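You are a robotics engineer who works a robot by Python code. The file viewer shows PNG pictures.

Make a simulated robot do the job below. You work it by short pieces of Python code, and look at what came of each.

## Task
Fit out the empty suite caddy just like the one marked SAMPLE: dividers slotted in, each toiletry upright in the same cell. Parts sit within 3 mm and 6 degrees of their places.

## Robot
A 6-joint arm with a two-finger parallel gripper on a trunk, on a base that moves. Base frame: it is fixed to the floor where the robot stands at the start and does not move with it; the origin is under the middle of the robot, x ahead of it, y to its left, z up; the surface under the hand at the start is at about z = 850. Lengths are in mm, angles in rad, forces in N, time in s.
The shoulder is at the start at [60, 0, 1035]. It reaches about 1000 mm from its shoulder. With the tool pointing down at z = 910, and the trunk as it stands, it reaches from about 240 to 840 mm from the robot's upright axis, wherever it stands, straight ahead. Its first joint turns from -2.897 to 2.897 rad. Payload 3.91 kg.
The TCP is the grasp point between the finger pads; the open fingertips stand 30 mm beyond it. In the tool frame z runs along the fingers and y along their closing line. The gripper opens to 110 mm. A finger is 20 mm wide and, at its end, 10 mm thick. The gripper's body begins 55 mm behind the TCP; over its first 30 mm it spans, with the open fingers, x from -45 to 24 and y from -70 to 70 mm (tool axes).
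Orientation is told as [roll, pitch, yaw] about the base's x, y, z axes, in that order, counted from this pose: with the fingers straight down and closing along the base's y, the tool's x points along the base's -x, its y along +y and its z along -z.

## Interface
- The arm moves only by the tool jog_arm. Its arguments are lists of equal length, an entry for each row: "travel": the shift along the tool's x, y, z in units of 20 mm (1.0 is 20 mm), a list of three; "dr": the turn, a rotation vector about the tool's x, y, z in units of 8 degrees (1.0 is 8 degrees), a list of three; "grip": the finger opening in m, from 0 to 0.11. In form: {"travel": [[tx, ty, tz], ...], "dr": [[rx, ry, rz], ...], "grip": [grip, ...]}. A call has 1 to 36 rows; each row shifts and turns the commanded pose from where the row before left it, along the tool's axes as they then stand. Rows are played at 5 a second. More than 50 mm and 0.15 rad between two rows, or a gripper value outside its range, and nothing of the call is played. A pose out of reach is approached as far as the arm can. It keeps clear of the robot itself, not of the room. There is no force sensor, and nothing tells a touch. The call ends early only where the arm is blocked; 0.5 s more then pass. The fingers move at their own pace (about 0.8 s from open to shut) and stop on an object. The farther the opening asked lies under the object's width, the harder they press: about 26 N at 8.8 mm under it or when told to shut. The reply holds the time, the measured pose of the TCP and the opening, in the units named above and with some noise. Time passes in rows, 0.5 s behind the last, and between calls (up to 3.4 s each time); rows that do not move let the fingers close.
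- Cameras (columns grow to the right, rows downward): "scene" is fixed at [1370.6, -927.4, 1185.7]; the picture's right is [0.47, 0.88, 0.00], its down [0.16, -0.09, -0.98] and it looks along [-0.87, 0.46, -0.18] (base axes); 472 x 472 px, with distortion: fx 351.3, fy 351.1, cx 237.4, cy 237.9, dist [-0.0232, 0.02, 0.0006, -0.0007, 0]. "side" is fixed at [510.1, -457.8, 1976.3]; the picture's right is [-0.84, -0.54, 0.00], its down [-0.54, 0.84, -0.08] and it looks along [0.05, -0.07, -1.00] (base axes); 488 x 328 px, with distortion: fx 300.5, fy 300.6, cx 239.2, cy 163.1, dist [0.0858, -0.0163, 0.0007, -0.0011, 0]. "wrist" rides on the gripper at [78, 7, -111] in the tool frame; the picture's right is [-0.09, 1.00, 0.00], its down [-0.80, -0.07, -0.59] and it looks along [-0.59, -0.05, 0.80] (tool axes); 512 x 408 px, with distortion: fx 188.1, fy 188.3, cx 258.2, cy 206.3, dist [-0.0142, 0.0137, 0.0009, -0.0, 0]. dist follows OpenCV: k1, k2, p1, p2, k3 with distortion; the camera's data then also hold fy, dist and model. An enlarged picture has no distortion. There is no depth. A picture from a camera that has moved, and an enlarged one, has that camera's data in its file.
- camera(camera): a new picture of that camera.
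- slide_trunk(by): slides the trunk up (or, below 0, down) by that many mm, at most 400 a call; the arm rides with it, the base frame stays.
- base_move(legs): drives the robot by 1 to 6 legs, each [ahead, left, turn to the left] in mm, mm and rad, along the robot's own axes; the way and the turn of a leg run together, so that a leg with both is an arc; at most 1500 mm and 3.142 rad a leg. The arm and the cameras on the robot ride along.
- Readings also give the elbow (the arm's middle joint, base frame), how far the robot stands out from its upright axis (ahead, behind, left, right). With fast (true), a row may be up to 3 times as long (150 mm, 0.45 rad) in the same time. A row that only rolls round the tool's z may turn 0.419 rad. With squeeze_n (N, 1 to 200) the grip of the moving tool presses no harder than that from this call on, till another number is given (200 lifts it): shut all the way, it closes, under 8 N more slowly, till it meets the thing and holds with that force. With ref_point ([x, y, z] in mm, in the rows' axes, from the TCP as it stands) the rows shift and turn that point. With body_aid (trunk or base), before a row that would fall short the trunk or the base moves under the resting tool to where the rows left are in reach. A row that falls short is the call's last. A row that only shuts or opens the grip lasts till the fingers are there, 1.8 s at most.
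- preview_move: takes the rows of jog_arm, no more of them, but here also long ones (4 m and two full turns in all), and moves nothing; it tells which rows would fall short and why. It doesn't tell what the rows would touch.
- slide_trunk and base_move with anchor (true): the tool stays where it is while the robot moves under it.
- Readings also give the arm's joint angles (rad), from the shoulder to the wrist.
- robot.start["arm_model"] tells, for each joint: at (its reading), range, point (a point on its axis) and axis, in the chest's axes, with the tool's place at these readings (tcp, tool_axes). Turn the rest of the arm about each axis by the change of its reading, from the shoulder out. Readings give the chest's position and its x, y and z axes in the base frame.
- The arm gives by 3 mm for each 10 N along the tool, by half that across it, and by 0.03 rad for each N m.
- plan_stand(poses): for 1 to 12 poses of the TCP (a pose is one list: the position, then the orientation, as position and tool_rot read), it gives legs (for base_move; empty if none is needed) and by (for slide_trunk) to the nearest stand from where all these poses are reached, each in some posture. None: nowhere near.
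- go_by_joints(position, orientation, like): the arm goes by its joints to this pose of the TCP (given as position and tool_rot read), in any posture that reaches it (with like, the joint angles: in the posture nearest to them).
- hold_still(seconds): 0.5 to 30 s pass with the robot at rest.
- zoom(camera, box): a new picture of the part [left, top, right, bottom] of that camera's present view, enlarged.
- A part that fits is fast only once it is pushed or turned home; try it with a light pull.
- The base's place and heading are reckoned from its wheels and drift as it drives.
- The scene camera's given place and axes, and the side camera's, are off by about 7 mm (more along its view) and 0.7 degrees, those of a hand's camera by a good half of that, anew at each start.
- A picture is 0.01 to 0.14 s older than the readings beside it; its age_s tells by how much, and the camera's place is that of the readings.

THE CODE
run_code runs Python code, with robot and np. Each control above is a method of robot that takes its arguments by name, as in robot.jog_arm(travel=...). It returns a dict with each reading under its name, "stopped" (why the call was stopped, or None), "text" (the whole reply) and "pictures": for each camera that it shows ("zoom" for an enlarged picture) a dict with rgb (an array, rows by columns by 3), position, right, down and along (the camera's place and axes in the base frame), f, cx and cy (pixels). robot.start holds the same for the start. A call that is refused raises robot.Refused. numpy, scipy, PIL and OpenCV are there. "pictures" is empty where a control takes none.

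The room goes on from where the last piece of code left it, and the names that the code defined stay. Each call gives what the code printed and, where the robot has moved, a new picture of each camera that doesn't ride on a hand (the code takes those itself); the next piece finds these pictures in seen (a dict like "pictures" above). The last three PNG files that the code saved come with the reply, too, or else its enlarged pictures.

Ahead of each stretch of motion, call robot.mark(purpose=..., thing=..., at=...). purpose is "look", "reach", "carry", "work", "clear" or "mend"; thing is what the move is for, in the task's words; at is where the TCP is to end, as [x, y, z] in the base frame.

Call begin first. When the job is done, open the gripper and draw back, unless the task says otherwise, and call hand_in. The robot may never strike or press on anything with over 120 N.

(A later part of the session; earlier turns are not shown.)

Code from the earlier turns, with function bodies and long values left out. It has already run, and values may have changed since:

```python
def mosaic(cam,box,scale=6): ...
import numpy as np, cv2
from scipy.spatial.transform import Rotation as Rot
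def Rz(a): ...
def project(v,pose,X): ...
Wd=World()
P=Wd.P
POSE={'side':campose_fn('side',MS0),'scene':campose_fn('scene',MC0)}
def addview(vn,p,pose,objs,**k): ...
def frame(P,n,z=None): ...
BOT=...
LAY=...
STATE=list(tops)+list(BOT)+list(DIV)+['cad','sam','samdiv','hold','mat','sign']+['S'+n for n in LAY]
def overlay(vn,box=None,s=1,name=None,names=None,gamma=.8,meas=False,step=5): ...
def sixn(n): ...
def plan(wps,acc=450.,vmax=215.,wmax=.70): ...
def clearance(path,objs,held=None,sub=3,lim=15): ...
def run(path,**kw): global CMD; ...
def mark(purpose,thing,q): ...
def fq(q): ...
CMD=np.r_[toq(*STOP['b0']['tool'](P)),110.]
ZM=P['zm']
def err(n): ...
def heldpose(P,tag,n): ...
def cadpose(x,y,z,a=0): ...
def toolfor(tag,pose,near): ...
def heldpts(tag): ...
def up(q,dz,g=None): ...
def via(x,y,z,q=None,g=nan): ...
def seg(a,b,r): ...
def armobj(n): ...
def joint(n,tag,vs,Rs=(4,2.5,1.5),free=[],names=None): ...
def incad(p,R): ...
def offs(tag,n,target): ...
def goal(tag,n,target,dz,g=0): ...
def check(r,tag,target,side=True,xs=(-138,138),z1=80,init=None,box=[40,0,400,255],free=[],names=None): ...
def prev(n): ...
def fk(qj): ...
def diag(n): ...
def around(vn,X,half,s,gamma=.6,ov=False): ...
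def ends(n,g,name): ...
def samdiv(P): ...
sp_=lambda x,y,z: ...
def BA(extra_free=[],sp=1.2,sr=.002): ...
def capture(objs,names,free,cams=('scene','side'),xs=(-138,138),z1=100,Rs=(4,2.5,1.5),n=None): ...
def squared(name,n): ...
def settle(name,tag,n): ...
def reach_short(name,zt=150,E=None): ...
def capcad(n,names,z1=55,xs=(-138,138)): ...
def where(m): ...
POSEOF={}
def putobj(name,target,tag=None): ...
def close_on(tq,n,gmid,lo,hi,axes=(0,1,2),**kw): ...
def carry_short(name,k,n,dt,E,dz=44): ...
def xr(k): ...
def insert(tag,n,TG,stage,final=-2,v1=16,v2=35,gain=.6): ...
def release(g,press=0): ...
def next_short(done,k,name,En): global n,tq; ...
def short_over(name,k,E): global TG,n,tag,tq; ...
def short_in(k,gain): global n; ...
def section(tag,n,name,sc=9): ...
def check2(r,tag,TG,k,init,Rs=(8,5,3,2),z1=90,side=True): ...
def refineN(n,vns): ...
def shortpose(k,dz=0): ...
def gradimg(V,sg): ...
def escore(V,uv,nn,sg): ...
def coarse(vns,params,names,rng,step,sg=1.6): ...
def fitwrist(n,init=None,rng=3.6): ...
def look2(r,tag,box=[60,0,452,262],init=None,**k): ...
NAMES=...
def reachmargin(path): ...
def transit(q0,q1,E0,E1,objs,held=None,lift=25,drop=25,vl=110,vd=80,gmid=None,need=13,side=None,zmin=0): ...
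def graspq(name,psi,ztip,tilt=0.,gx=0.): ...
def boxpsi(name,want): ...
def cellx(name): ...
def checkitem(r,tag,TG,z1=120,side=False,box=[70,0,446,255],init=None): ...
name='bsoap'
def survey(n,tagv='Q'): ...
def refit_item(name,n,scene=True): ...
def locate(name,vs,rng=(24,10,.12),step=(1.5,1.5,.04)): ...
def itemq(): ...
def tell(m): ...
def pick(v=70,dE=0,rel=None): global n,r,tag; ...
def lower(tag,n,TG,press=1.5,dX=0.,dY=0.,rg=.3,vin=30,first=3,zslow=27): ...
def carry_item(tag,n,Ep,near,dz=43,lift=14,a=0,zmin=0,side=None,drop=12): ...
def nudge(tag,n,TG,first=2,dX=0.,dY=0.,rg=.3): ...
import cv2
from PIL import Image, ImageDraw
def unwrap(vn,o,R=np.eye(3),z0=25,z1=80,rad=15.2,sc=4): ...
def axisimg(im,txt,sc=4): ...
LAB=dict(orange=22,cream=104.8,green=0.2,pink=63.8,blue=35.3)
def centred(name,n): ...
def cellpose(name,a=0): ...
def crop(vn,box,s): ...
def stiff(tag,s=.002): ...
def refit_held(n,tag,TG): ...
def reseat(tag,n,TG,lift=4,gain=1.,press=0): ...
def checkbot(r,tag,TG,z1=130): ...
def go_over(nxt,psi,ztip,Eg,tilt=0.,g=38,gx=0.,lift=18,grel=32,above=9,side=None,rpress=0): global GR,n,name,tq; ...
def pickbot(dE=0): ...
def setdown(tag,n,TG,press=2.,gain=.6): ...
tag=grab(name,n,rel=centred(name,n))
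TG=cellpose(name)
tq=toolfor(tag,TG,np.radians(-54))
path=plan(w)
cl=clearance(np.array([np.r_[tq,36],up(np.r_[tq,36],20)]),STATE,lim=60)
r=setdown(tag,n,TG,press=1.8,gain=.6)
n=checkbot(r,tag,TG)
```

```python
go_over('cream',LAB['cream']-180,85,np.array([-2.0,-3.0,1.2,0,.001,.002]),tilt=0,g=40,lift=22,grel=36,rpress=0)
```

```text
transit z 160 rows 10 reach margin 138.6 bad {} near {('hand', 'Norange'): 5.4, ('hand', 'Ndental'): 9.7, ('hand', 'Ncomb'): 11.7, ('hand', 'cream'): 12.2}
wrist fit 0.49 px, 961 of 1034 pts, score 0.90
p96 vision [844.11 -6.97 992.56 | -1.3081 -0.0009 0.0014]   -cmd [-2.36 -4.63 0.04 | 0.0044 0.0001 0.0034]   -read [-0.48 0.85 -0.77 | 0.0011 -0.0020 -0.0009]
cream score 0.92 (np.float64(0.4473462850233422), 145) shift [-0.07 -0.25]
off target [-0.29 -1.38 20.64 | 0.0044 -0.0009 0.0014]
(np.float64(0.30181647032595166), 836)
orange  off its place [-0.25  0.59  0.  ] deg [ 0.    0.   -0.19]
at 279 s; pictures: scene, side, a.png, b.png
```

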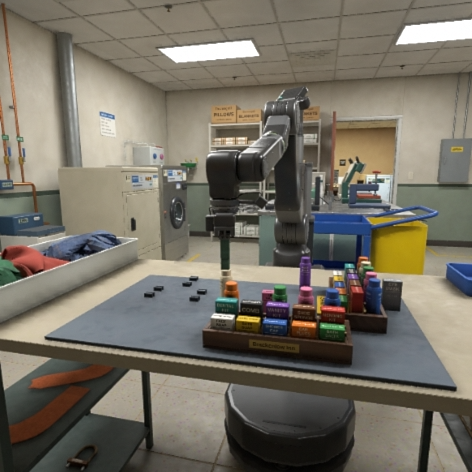

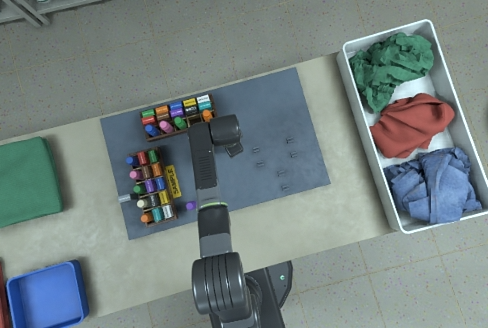

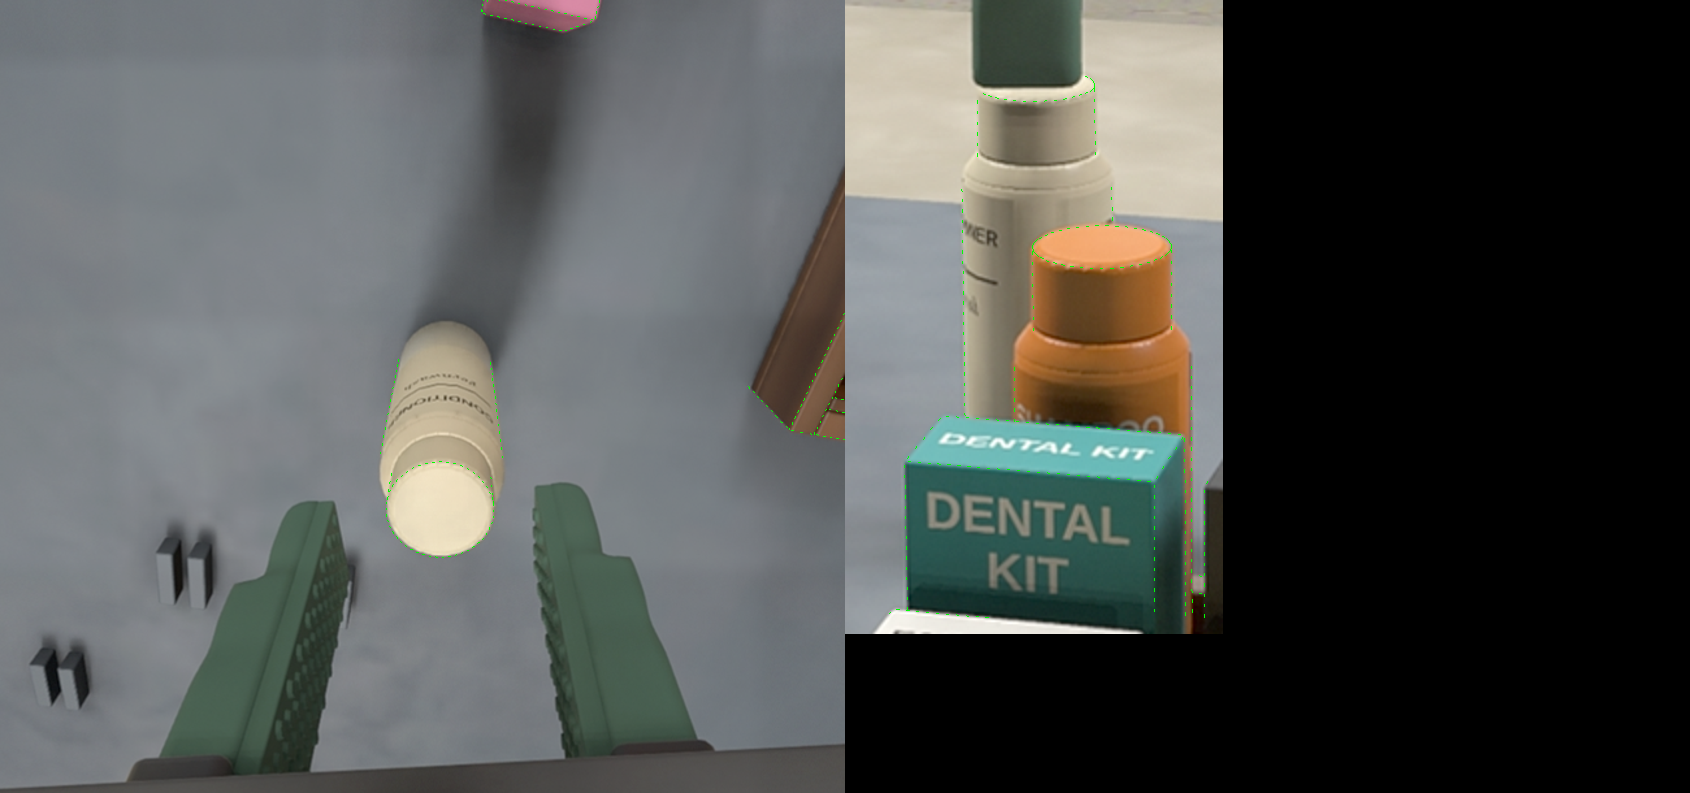

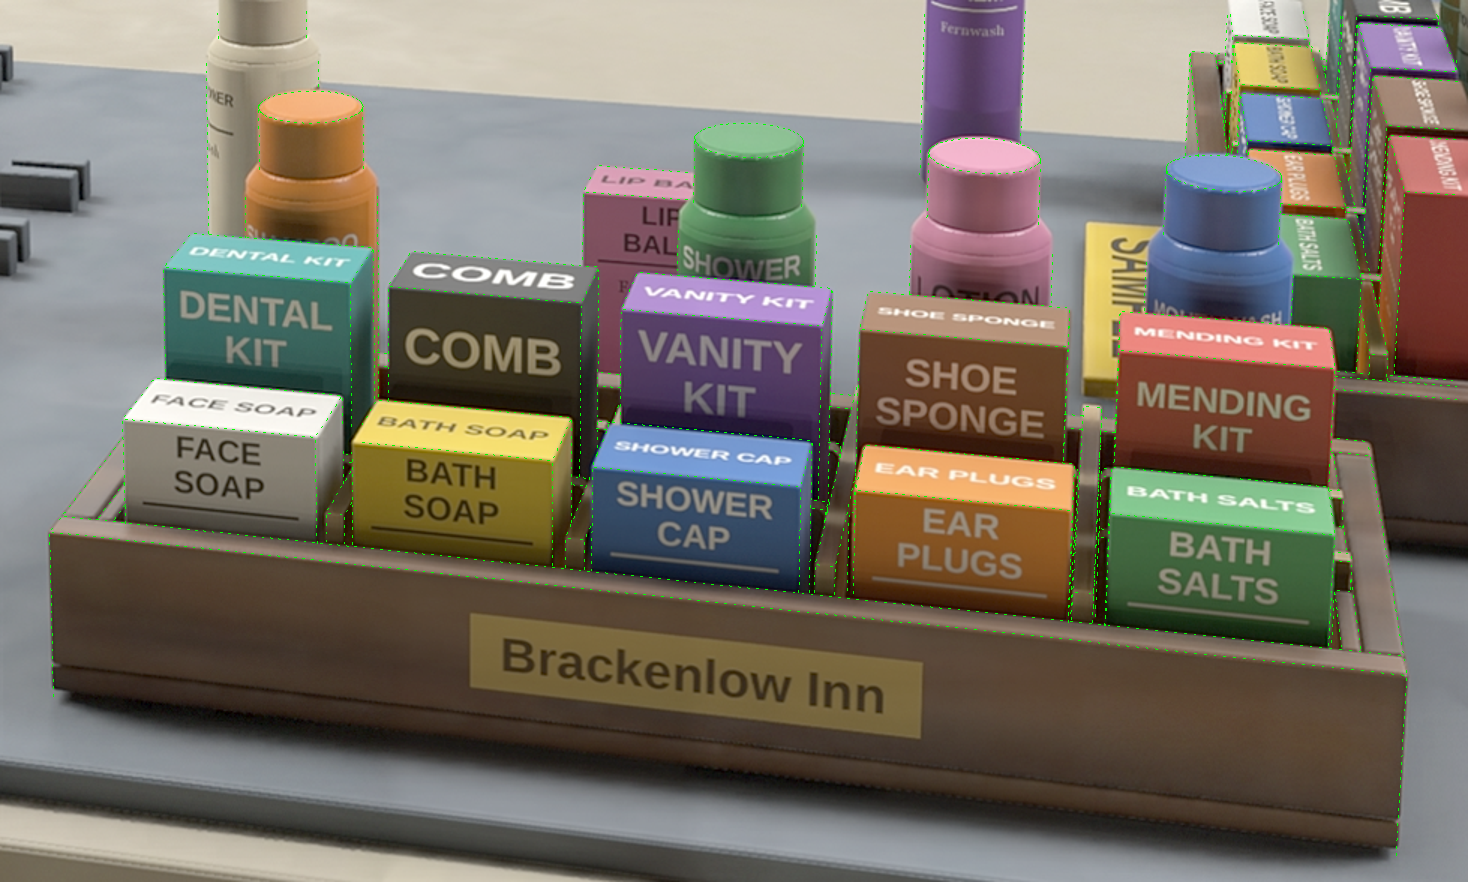

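```python
sc=pickbot(np.array([.2,1.0,.5,0,0,0]))
Ep=np.array([-1.4,-3.0,1.5,0,.001,.001])
TG=cellpose(name); tq=toolfor(tag,TG,0); qh=up(tq-Ep,44,0); print(fq(tq))
w=[(CMD,0,0),(up(CMD,16),10,80),(via(qh[0]-62,qh[1]-6,qh[2]+22,None,0),45,180),(up(qh,20),12,120),(qh,0,60)]
path=plan(w); print(len(path)-1,reachmargin(path),clearance(path+np.r_[Ep,0],STATE,heldpts(tag),lim=25))
```

```text
descent {('hand', 'cream'): (7.5, 3.0)}
grip 22.7
wrist fit 0.41 px, 721 of 766 pts, score 0.91
p97 vision [844.49 -6.17 971.91 | -1.3158 -0.0039 0.0018]   -cmd [-2.08 -4.20 0.53 | -0.0011 -0.0039 0.0034]   -read [-0.28 -0.77 -0.44 | 0.0014 -0.0041 -0.0026]
held score 0.9329022023787698 [np.float64(-0.0), np.float64(-0.2), np.float64(0.4)]
in tool: t=[  0.37   0.   114.99]  x-axis=[-0.0033, -1.0, -0.0] z-axis=[0.0018, 0.0, -1.0]
[969.10 91.48 979.91 | 3.1395 0.0000 0.0018]
50 72.90765921341574 {('held', 'mat'): (1.9, 0.0), ('held', 'Ncomb'): (7.9, 50.0), ('held', 'NL2'): (9.3, 50.0), ('held', 'Ns1'): (11.5, 50.0), ('held', 'Ns3'): (12.1, 50.0), ('held', 'cad'): (15.5, 50.0), ('held', 'Ngreen'): (19.3, 50.0), ('held', 'Norange'): (19.7, 45.3), ('held', 'Ndental'): (22.4, 49.7), ('held', 'Nvanity'): (22.7, 49.0)}
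at 281 s; pictures: scene, side, c.png
```

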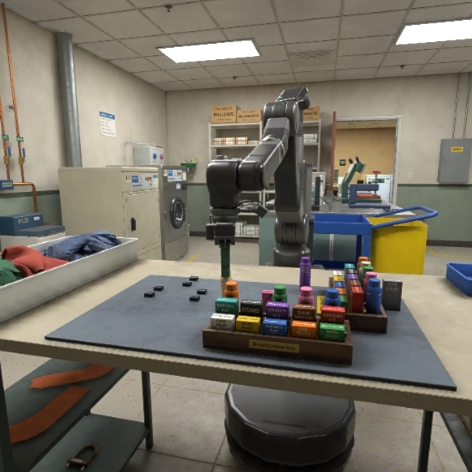

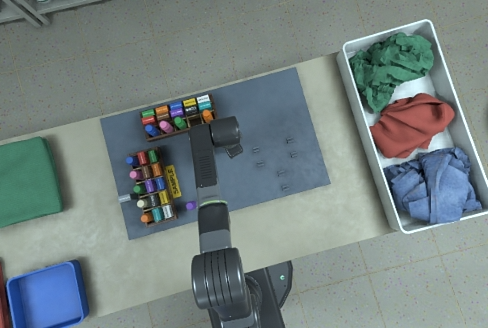

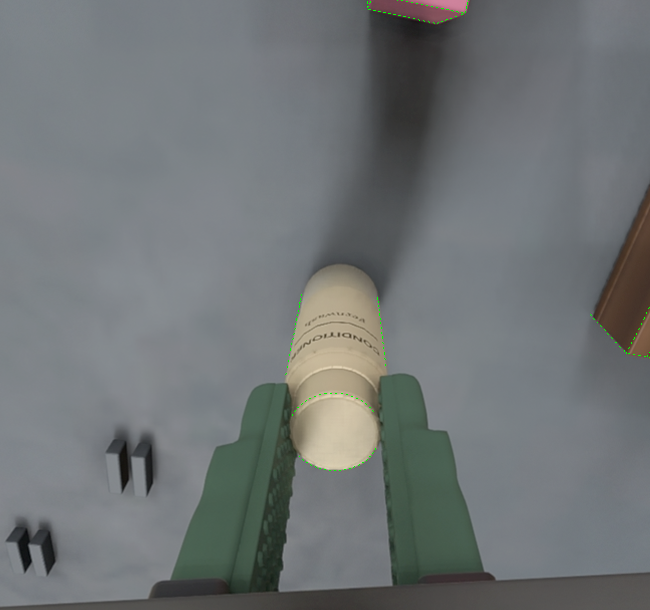

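```python
TG=cellpose(name,np.pi); tq=toolfor(tag,TG,0); qh=up(tq-Ep,44,0); print(fq(tq)); assert abs(tq[3])<.05
w=[(CMD,0,0),(up(CMD,16),10,80),(via(qh[0]-62,qh[1]-8,qh[2]+30,None,0),45,180),(up(qh,30),18,120),(qh,0,60)]
path=plan(w); cl=clearance(path+np.r_[Ep,0],STATE,heldpts(tag),lim=25); print(len(path)-1,reachmargin(path),cl)
assert all(v[0]>7 for k,v in cl.items() if k[1]!='mat') and len(path)<25
mark('carry',NAMES[name],tq); r=run(path); print(r['gripper_width']); n=checkbot(r,tag,TG,z1=165)
```

```text
[970.26 91.48 979.91 | -0.0021 0.0000 0.0018]
17 69.52981689234582 {('held', 'mat'): (1.9, 0.0), ('held', 'Ncomb'): (7.9, 17.0), ('held', 'NL2'): (9.3, 17.0), ('held', 'Ns1'): (11.5, 17.0), ('held', 'Ns3'): (12.1, 17.0), ('held', 'cad'): (15.5, 17.0), ('held', 'Ngreen'): (19.3, 17.0), ('held', 'Norange'): (19.6, 14.3), ('held', 'Ndental'): (22.4, 16.7), ('held', 'Nvanity'): (22.7, 16.0)}
22.6
wrist fit 0.49 px, 1516 of 1596 pts, score 0.92
p98 vision [970.16 91.30 1022.44 | -0.0037 -0.0029 0.0021]   -cmd [-1.50 -3.18 0.03 | -0.0017 -0.0019 0.0014]   -read [-0.62 -0.40 -0.45 | 0.0015 -0.0014 0.0009]
joint (np.float64(0.4697906376777967), 1660) {'Wp98': (60, np.float64(0.36)), 'Cp98': (84, np.float64(0.31))}
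p98 vision [970.15 91.30 1022.44 | -0.0037 -0.0029 0.0021]   -cmd [-1.50 -3.18 0.03 | -0.0017 -0.0019 0.0014]   -read [-0.62 -0.40 -0.45 | 0.0015 -0.0014 0.0008]
in tool: t=[  0.65   0.09 114.7 ]  x-axis=[-0.0033, -1.0, 0.0035] z-axis=[0.0018, -0.0035, -1.0]
off (caddy axes): dp [ 0.25  0.41 42.81]  drot [0.0003, -0.0064, -0.0017]
vs nominal [ 0.25  0.24 42.81]
at 285 s; pictures: scene, side, a.png
```

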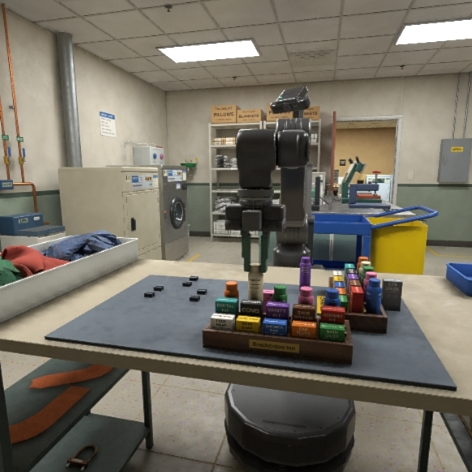

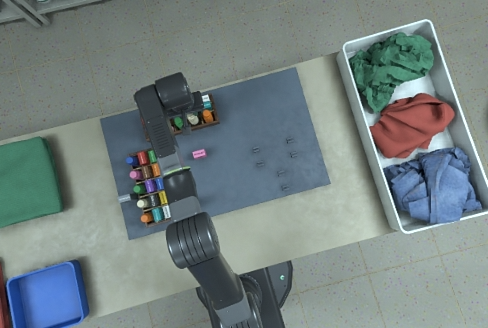

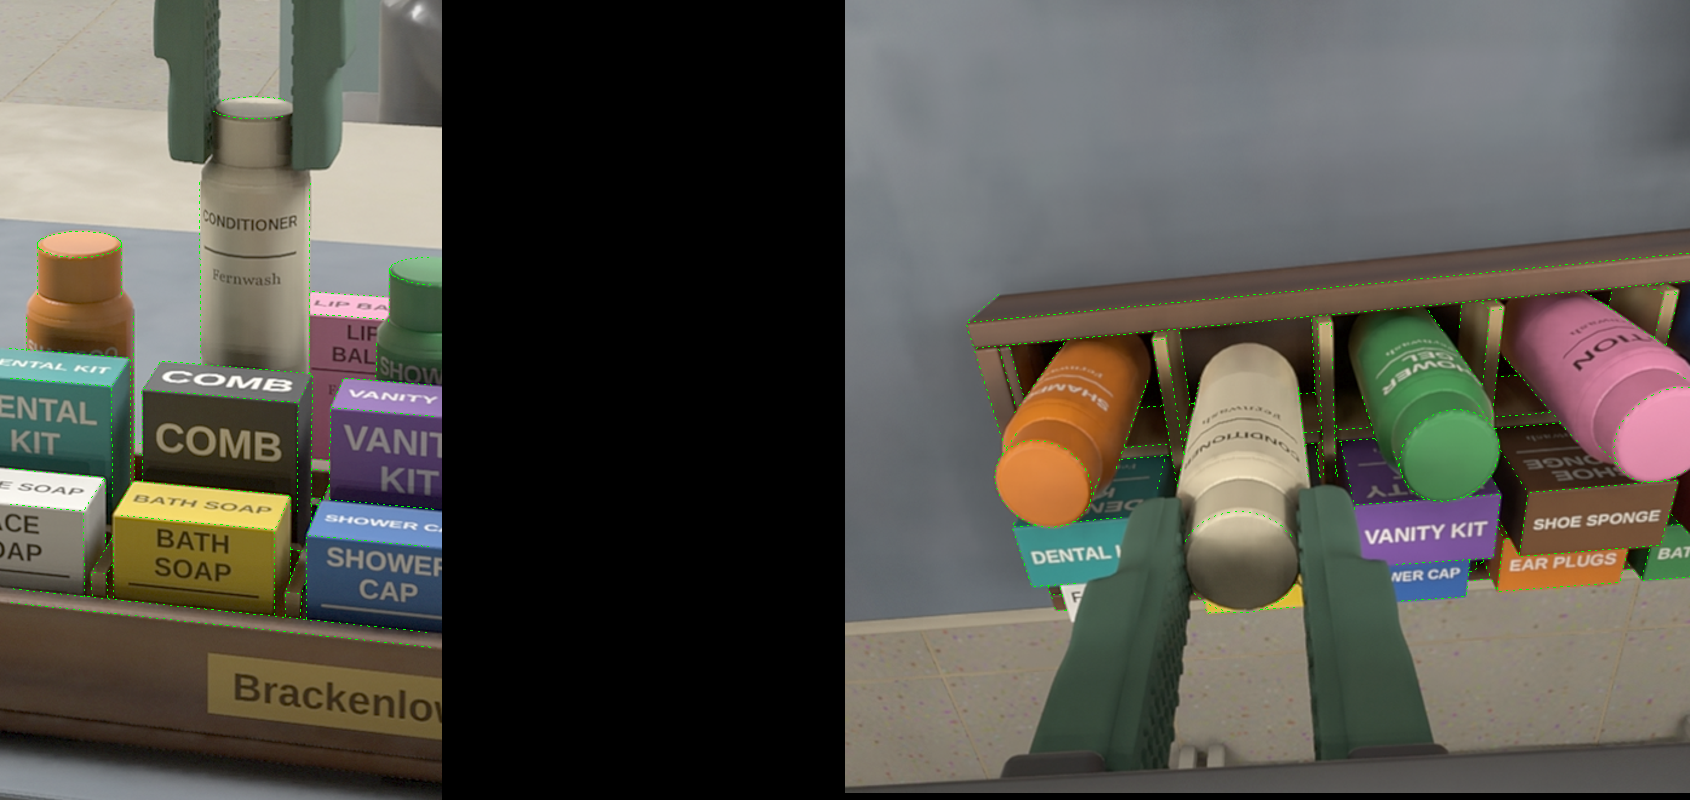

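```python
r=lower(tag,n,TG,press=-2.5,dX=-.1,dY=0,rg=.3,first=2); n=checkbot(r,tag,TG)
```

```text
correction [ 0.5  -0.03 -2.  ] [0.0005, 0.0019, -0.0001] here 42.8
wrist fit 0.44 px, 1379 of 1452 pts, score 0.92
p99 vision [970.57 90.94 983.55 | -0.0045 -0.0028 0.0054]   -cmd [-1.59 -3.50 1.45 | -0.0030 -0.0037 0.0047]   -read [0.30 0.89 1.21 | 0.0007 -0.0013 0.0021]
joint (np.float64(0.4220878553990512), 1478) {'Wp99': (57, np.float64(0.28)), 'Cp99': (42, np.float64(0.16))}
p99 vision [970.56 90.95 983.55 | -0.0045 -0.0027 0.0054]   -cmd [-1.60 -3.50 1.45 | -0.0030 -0.0037 0.0047]   -read [0.30 0.90 1.22 | 0.0007 -0.0012 0.0021]
in tool: t=[  0.9    0.13 114.24]  x-axis=[-0.0033, -1.0, 0.0033] z-axis=[0.0019, -0.0033, -1.0]
off (caddy axes): dp [-0.08  0.62  4.4 ]  drot [0.0034, -0.0061, -0.0025]
vs nominal [-0.08  0.45  4.4 ]
at 286 s; pictures: scene, side, a.png
```

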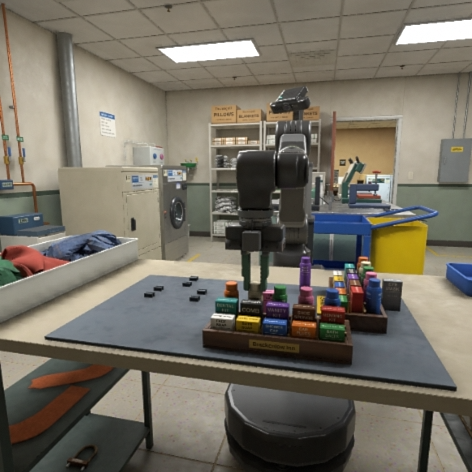

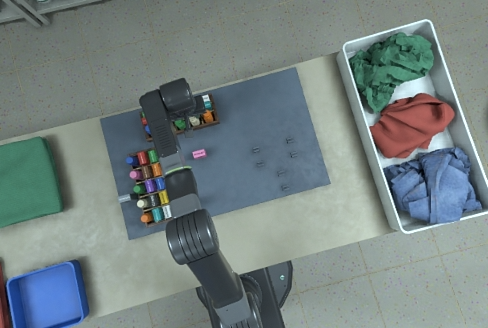

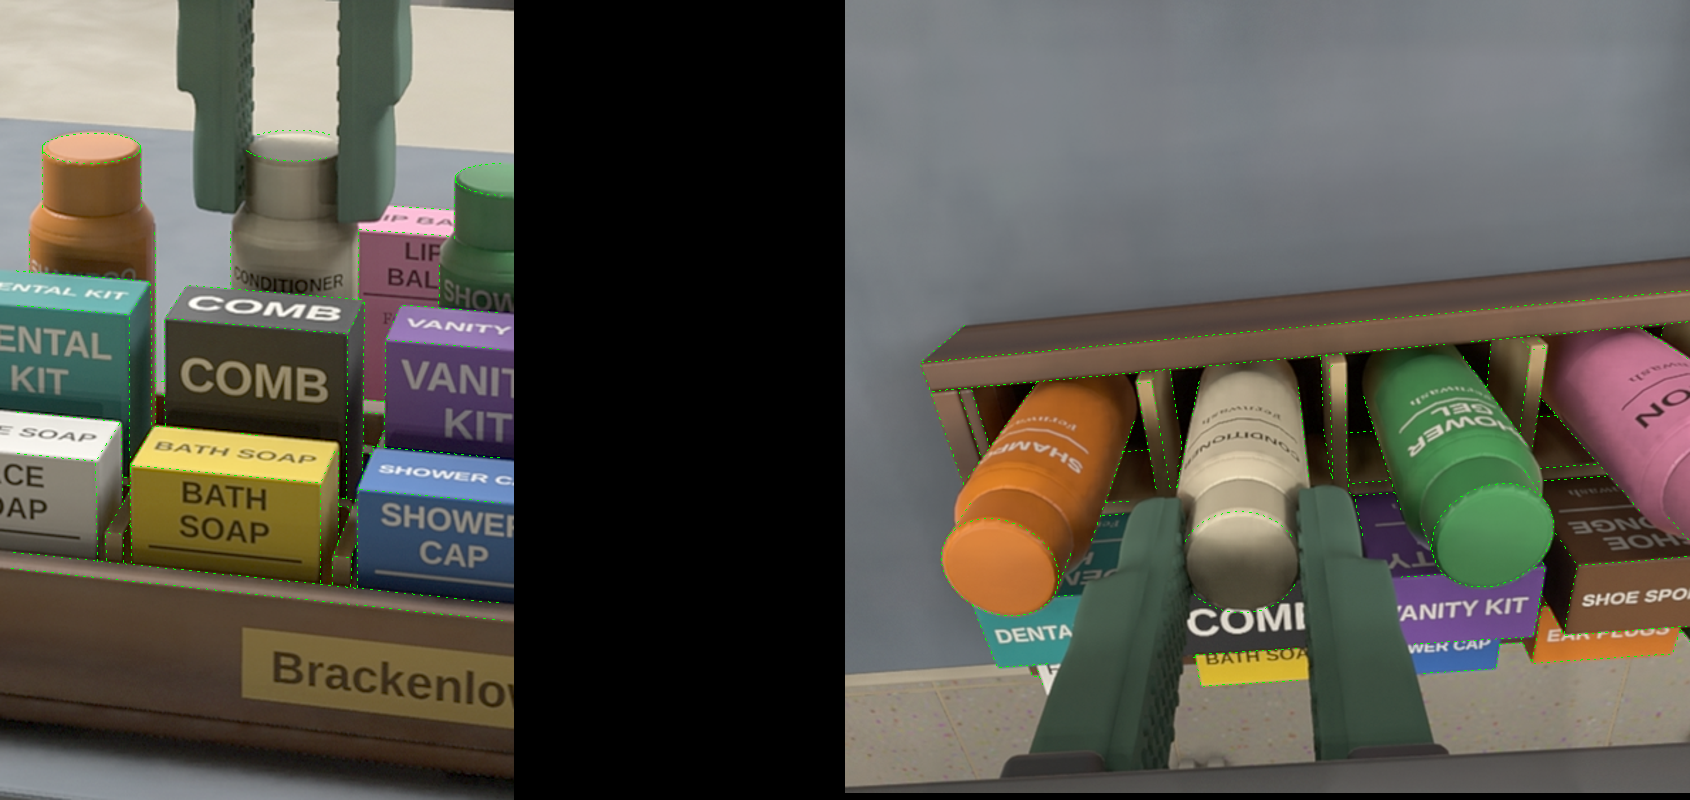

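```python
r=setdown(tag,n,TG,press=1.2,gain=.4); n=checkbot(r,tag,TG)
```

```text
shift [0.25 0.03] down 5.6
wrist fit 0.44 px, 1339 of 1429 pts, score 0.92
p100 vision [970.39 90.83 980.28 | -0.0045 -0.0028 0.0035]   -cmd [-2.02 -3.65 3.78 | -0.0029 -0.0037 0.0028]   -read [-0.72 -1.16 0.15 | 0.0008 -0.0013 0.0022]
joint (np.float64(0.4215912488836354), 1437) {'Wp100': (60, np.float64(0.42)), 'Cp100': (37, np.float64(0.13))}
p100 vision [970.38 90.83 980.29 | -0.0045 -0.0028 0.0035]   -cmd [-2.02 -3.65 3.78 | -0.0029 -0.0037 0.0029]   -read [-0.73 -1.16 0.16 | 0.0008 -0.0013 0.0022]
in tool: t=[  1.     0.12 114.32]  x-axis=[-0.0033, -1.0, 0.0038] z-axis=[0.0015, -0.0038, -1.0]
off (caddy axes): dp [-0.21  0.69  1.04]  drot [0.0019, -0.0067, -0.0024]
vs nominal [-0.21  0.52  1.04]
at 287 s; pictures: scene, side, a.png
```

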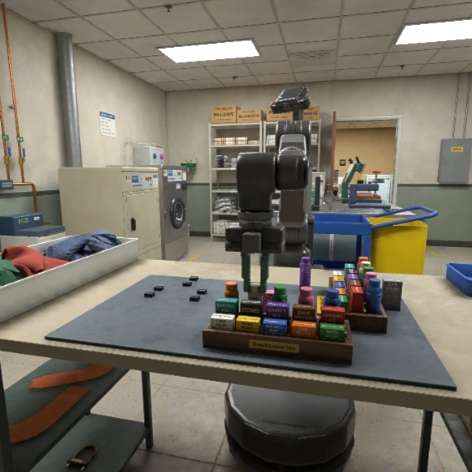

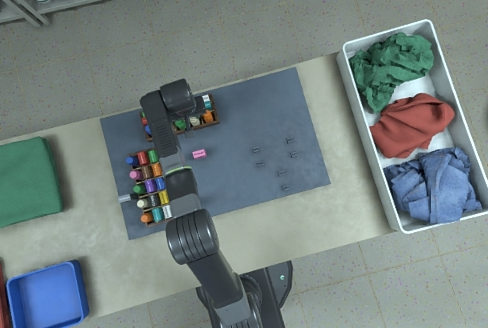

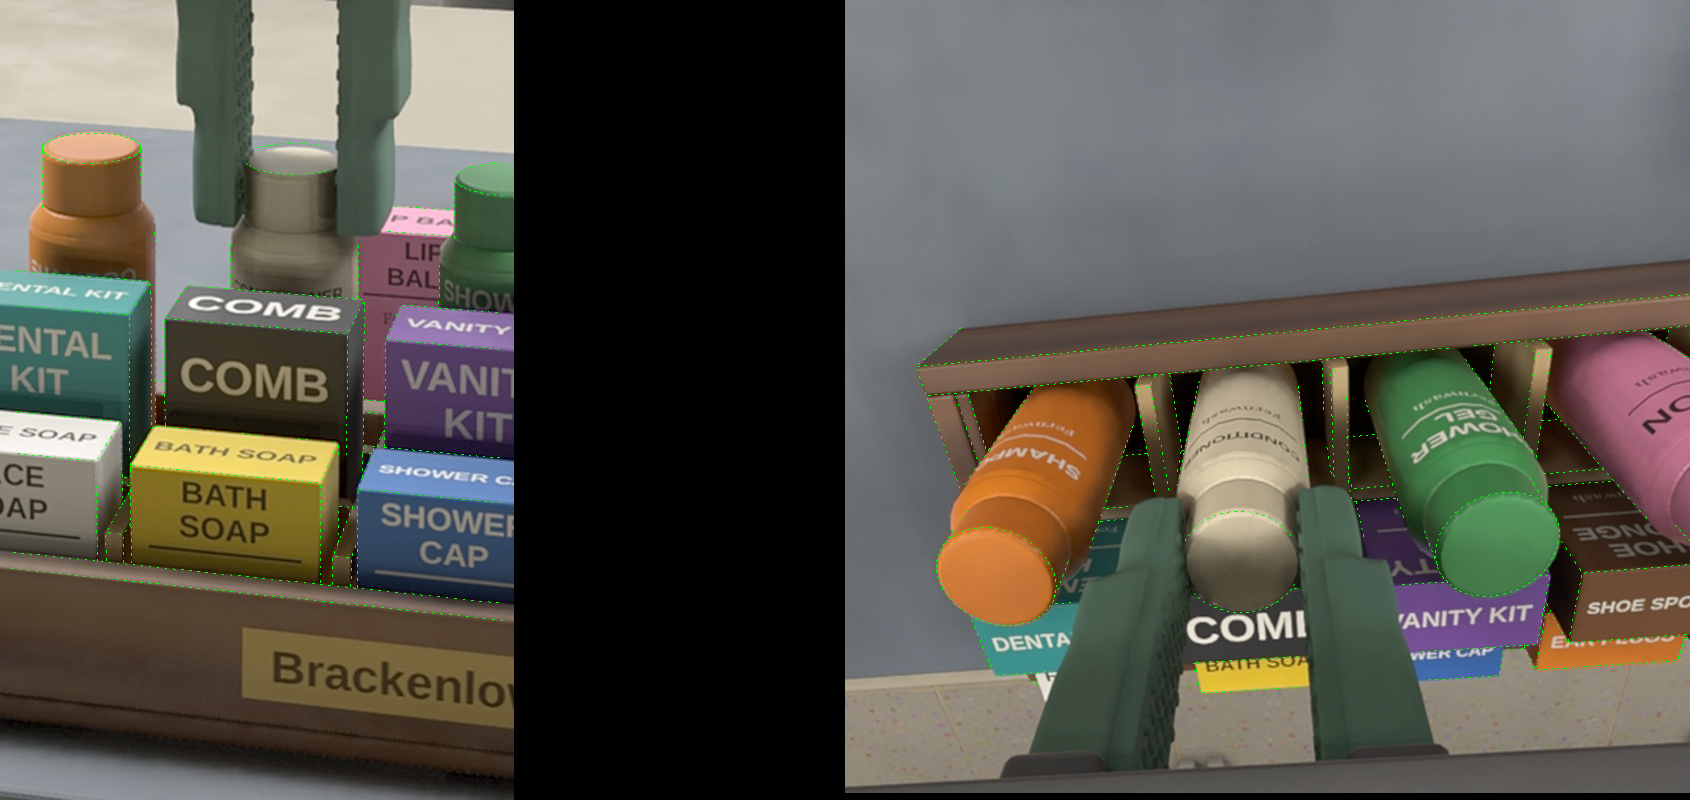

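```python
p,R=heldpose(P,tag,n); putobj('cream',(np.r_[p[:2],ZM+8],Rz(np.arctan2(R[1,0],R[0,0]))))
c0=up(CMD,-.8); c0[6]=35
qe=np.array([790,-30,ZM+250,CMD[3],0,0,80.])
w=[(c0,0,0),(up(c0,50),26,110),(qe,0,200)]
path=plan(w); cl=clearance(path+np.r_[err(n),0],STATE,lim=25); print(len(path)-1,cl); assert min(v[0] for v in cl.values())>3
mark('clear','conditioner',qe); release(35,.8); r=run(path); print(r['text'][:200])
n,_=look2(r,None,box=[60,0,452,262])
overlay('W'+n,s=1.3,name='a.png')
```

```text
11 {('hand', 'Ncream'): (4.9, 0.0), ('hand', 'Norange'): (8.6, 0.0), ('hand', 'Ngreen'): (8.9, 0.0), ('hand', 'Ndental'): (16.1, 0.0), ('hand', 'Ncomb'): (16.4, 0.0), ('hand', 'Nvanity'): (17.4, 0.0)}
t: 291.1
position: [571.2, -548.9, 1106.9]
tool_rot: [-0.002, 0.003, -0.721]
gripper_width: 82.8
joint angles: [0.161, 0.456, 0.0, 1.178, -0.002, 1.51, -0.14]
elbow: [389.6, -237.5, 1387.7]
joints all
wrist fit 0.29 px, 984 of 1011 pts, score 0.87
p101 vision [789.00 -33.51 1107.24 | -0.0022 -0.0023 0.0034]   -cmd [-1.00 -3.51 0.32 | -0.0006 -0.0023 0.0034]   -read [0.34 -0.60 0.32 | 0.0011 -0.0038 0.0011]
at 291 s; pictures: scene, side, a.png
```

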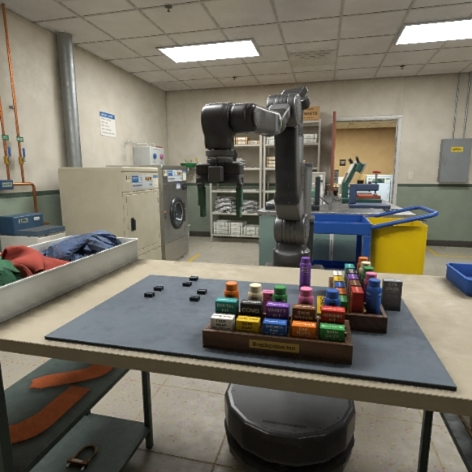

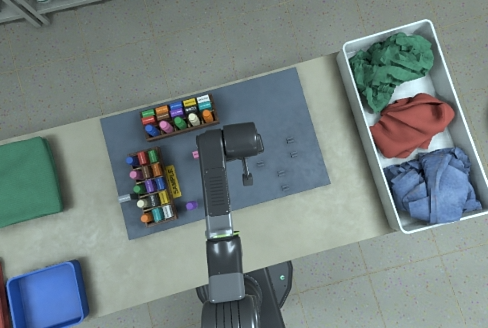

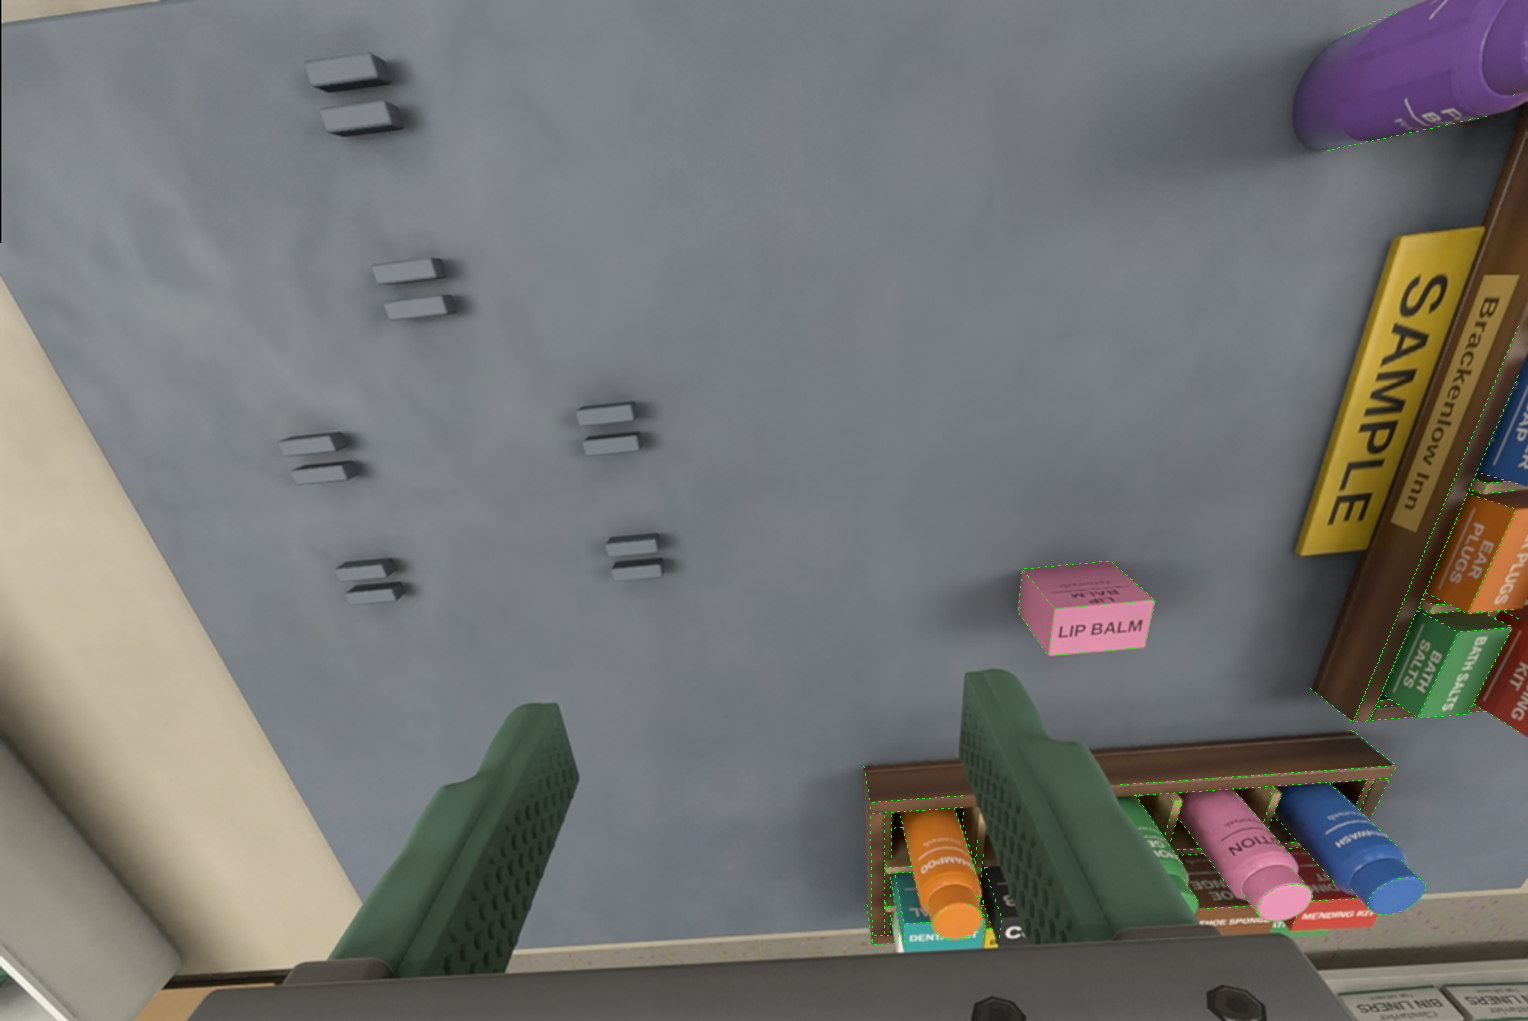

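```python
items=list(LAY); names=['cad']+['N'+m for m in items]+['NL1','NL2','Ns1','Ns2','Ns3','Ns4']
free=['cad.x','cad.y','cad.a']
for m in items: free+=['N'+m+'.x','N'+m+'.y','N'+m+'.z'] if m in BOT else sixn('N'+m)
vs,out=capture(STATE,names,free,xs=(-138,138),z1=115,n=n,Rs=(3,2,1.5)); print(out,[round(P['cad.'+a],3) for a in 'xya'])
for m in items: tell(m)
for d in ['NL1','NL2','Ns3','Ns1','Ns4','Ns2']:
    p,R=incad(*POSEOF[d](P)); k=[(v,d) for v in vs if (v,d) in Wd.meas]
    print(d,p.round(2),np.degrees(Rot.from_matrix(R).as_euler('xyz')).round(1),[(len(Wd.meas[x][0]),float(np.median(np.abs(Wd.res(x,P))).round(2))) for x in k])
overlay(vs[0],s=1.5,name='a.png',gamma=.6)
# both caddies rectified from above, each in its own axes
Gs=mosaic('side',[92,55,340,248],3); addview('Fs',Gs,POSE['side'],STATE)
Gs1=mosaic('side',[115,85,235,235],6); addview('Fs1',Gs1,POSE['side'],STATE)
def topview(vn,cn,z=70,s=4):
    v=Wd.view[vn]; o,R=frame(P,cn); X,Y=np.meshgrid(np.arange(-160,160,1/s),np.arange(85,-85,-1/s))
    W=o+np.c_[X.ravel(),Y.ravel(),np.full(X.size,z)]@R.T; uv=project(v,v['pose'](P),W).astype(np.float32)
    return cv2.remap(v['rgb'],uv[:,0].reshape(X.shape),uv[:,1].reshape(X.shape),cv2.INTER_CUBIC)
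Image.fromarray(np.vstack([topview('Fs1','sam'),topview('Fs1','cad')]).astype(np.uint8)).save('b.png')
Gc=mosaic('scene',[35,245,465,400],3); addview('Fc',Gc,POSE['scene'],STATE+['occ'+n]); overlay('Fc',s=1.25,name='c.png',step=3)
```

```text
(np.float64(0.26724265534464586), 3423) [np.float64(999.552), np.float64(141.663), np.float64(1.572)]
face    off its place [-0.29  0.66  0.03] deg [ 0.73 -0.05 -0.17]
bsoap   off its place [-0.97  0.21  0.04] deg [ 0.78 -0.11 -0.42]
shower  off its place [-1.02 -0.93  0.07] deg [ 0.66 -0.16 -0.36]
ear     off its place [1.22 0.29 0.08] deg [ 0.83 -0.11 -0.04]
salts   off its place [0.34 0.64 0.03] deg [ 0.67 -0.18 -0.18]
dental  off its place [-0.72  0.71  0.02] deg [ 0.42 -0.05  0.26]
comb    off its place [-0.5   0.11  0.03] deg [ 0.27 -0.11 -0.08]
vanity  off its place [-0.13 -1.05  0.07] deg [ 0.51 -0.11 -0.18]
shoe    off its place [-0.86 -1.39  0.09] deg [ 0.42 -0.17  0.26]
mend    off its place [ 0.68 -0.56  0.03] deg [ 0.57  0.05 -0.29]
orange  off its place [-0.05  0.26  0.11] deg [ 0.    0.   -0.19]
cream   off its place [-0.22 -0.32  0.13] deg [  0.     0.   179.86]
green   off its place [-0.48 -1.36  0.07] deg [0.   0.   0.09]
pink    off its place [ 0.35 -0.24  0.06] deg [0.   0.   0.05]
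blue    off its place [ 0.29 -0.39  0.05] deg [ 0.    0.   -0.01]
NL1 [ -0.19 -19.23   8.05] [ 0.   0.  -0.1] [(69, 0.92), (12, 0.25)]
NL2 [-0.09 10.77  8.08] [-0.1 -0.  -0.1] [(57, 0.84), (61, 0.57)]
Ns3 [-75.81   0.11   8.21] [-0.  -0.1 90. ] [(15, 0.7), (43, 0.3)]
Ns1 [-25.66   0.18   8.16] [-0.  -0.2 90.1] [(23, 0.26), (31, 0.41)]
Ns4 [25.12 -0.36  8.07] [-0.1 -0.1 89.9] [(45, 0.14), (37, 0.3)]
Ns2 [75.2  -0.6   8.03] [ 0.2 -0.1 89.8] [(85, 0.24), (16, 0.11)]
at 291 s; pictures: a.png, b.png, c.png
```

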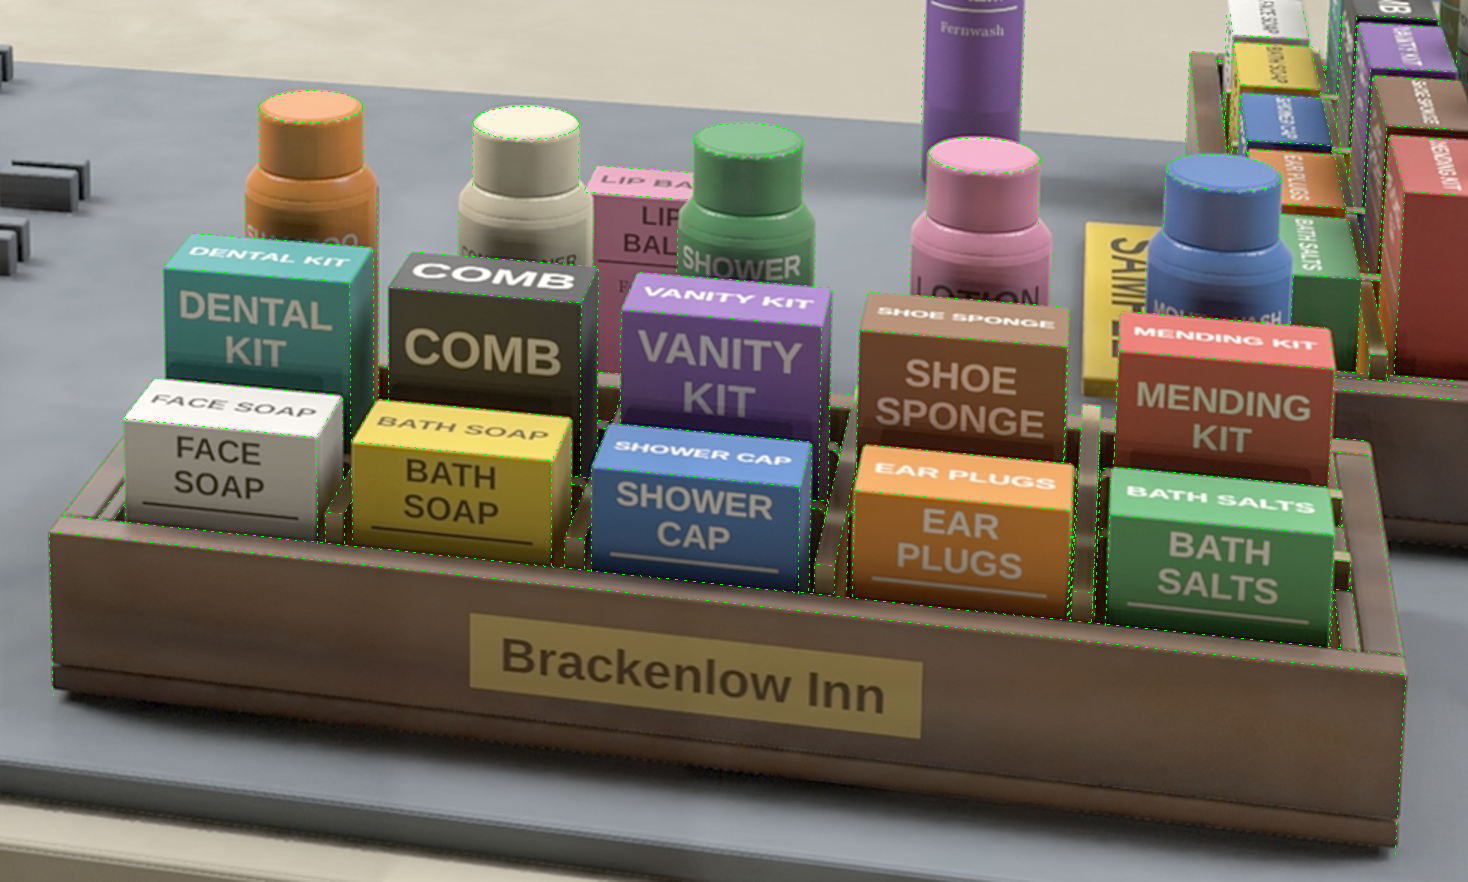

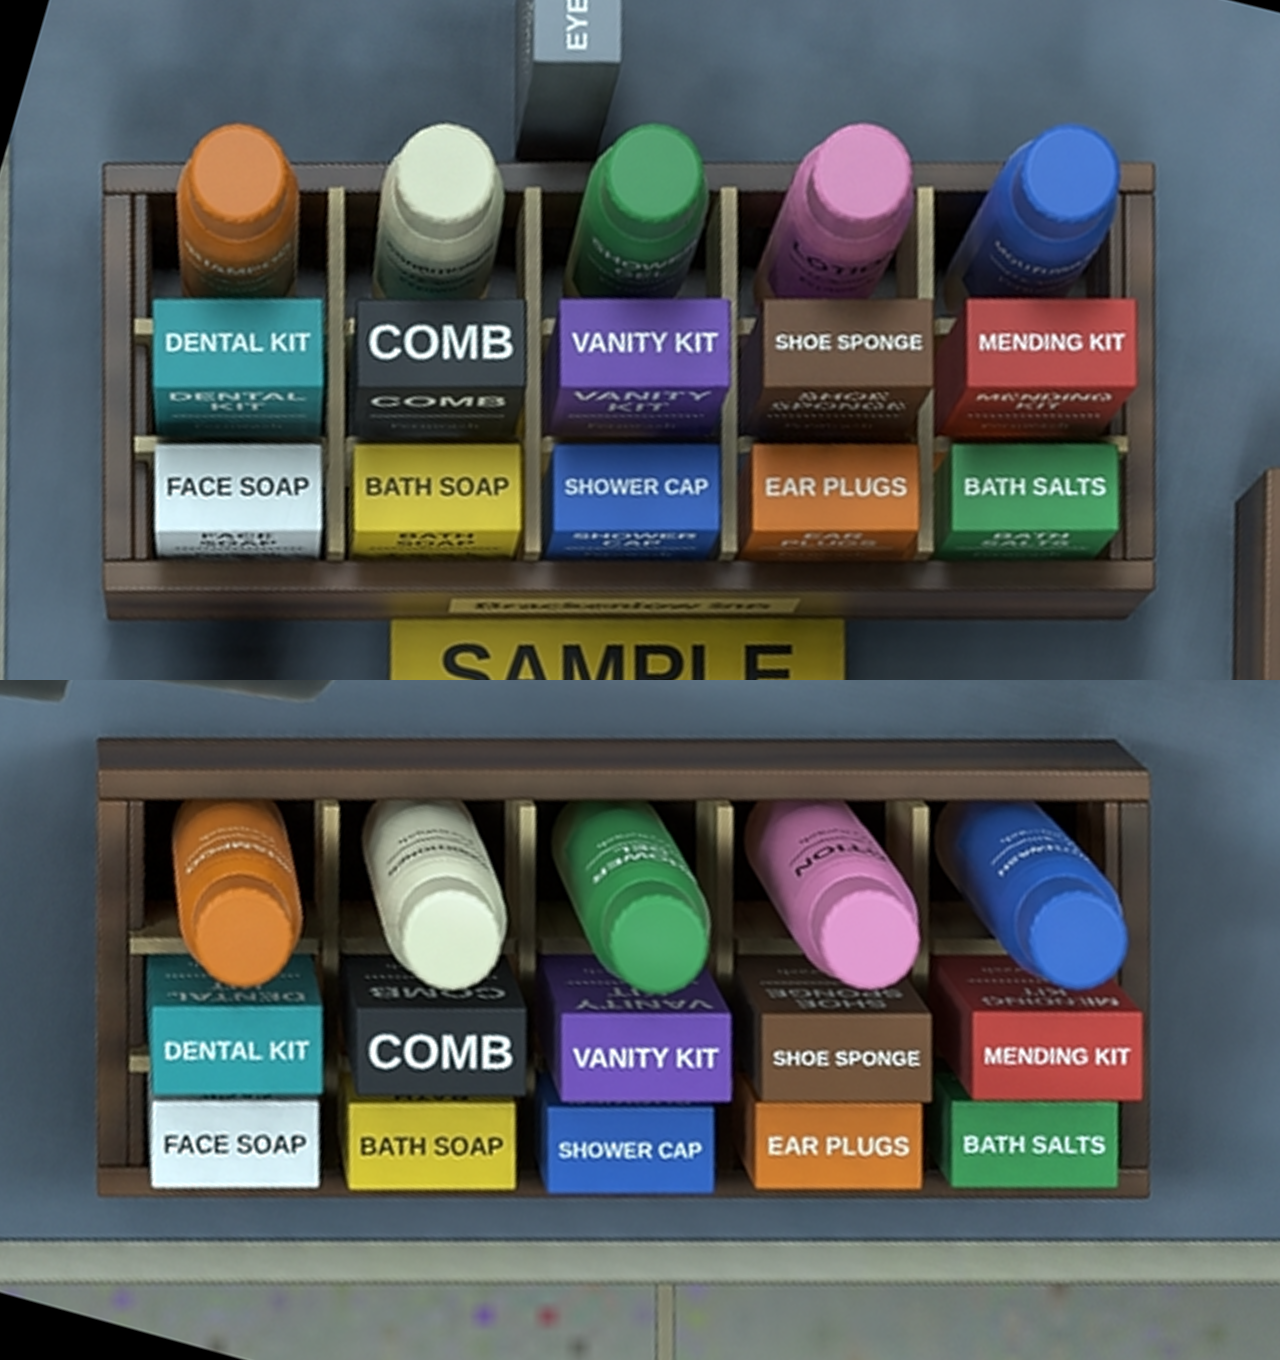

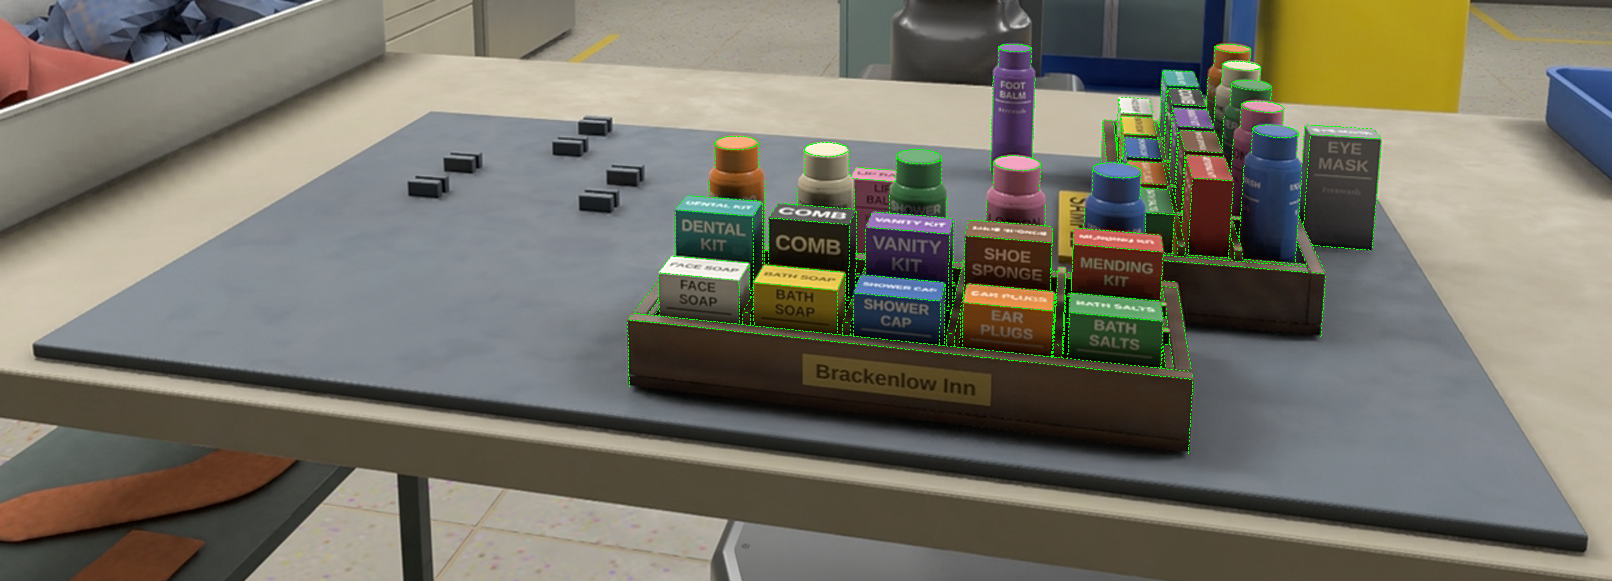

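Request:
hand_in()

```text
Handed in.
```

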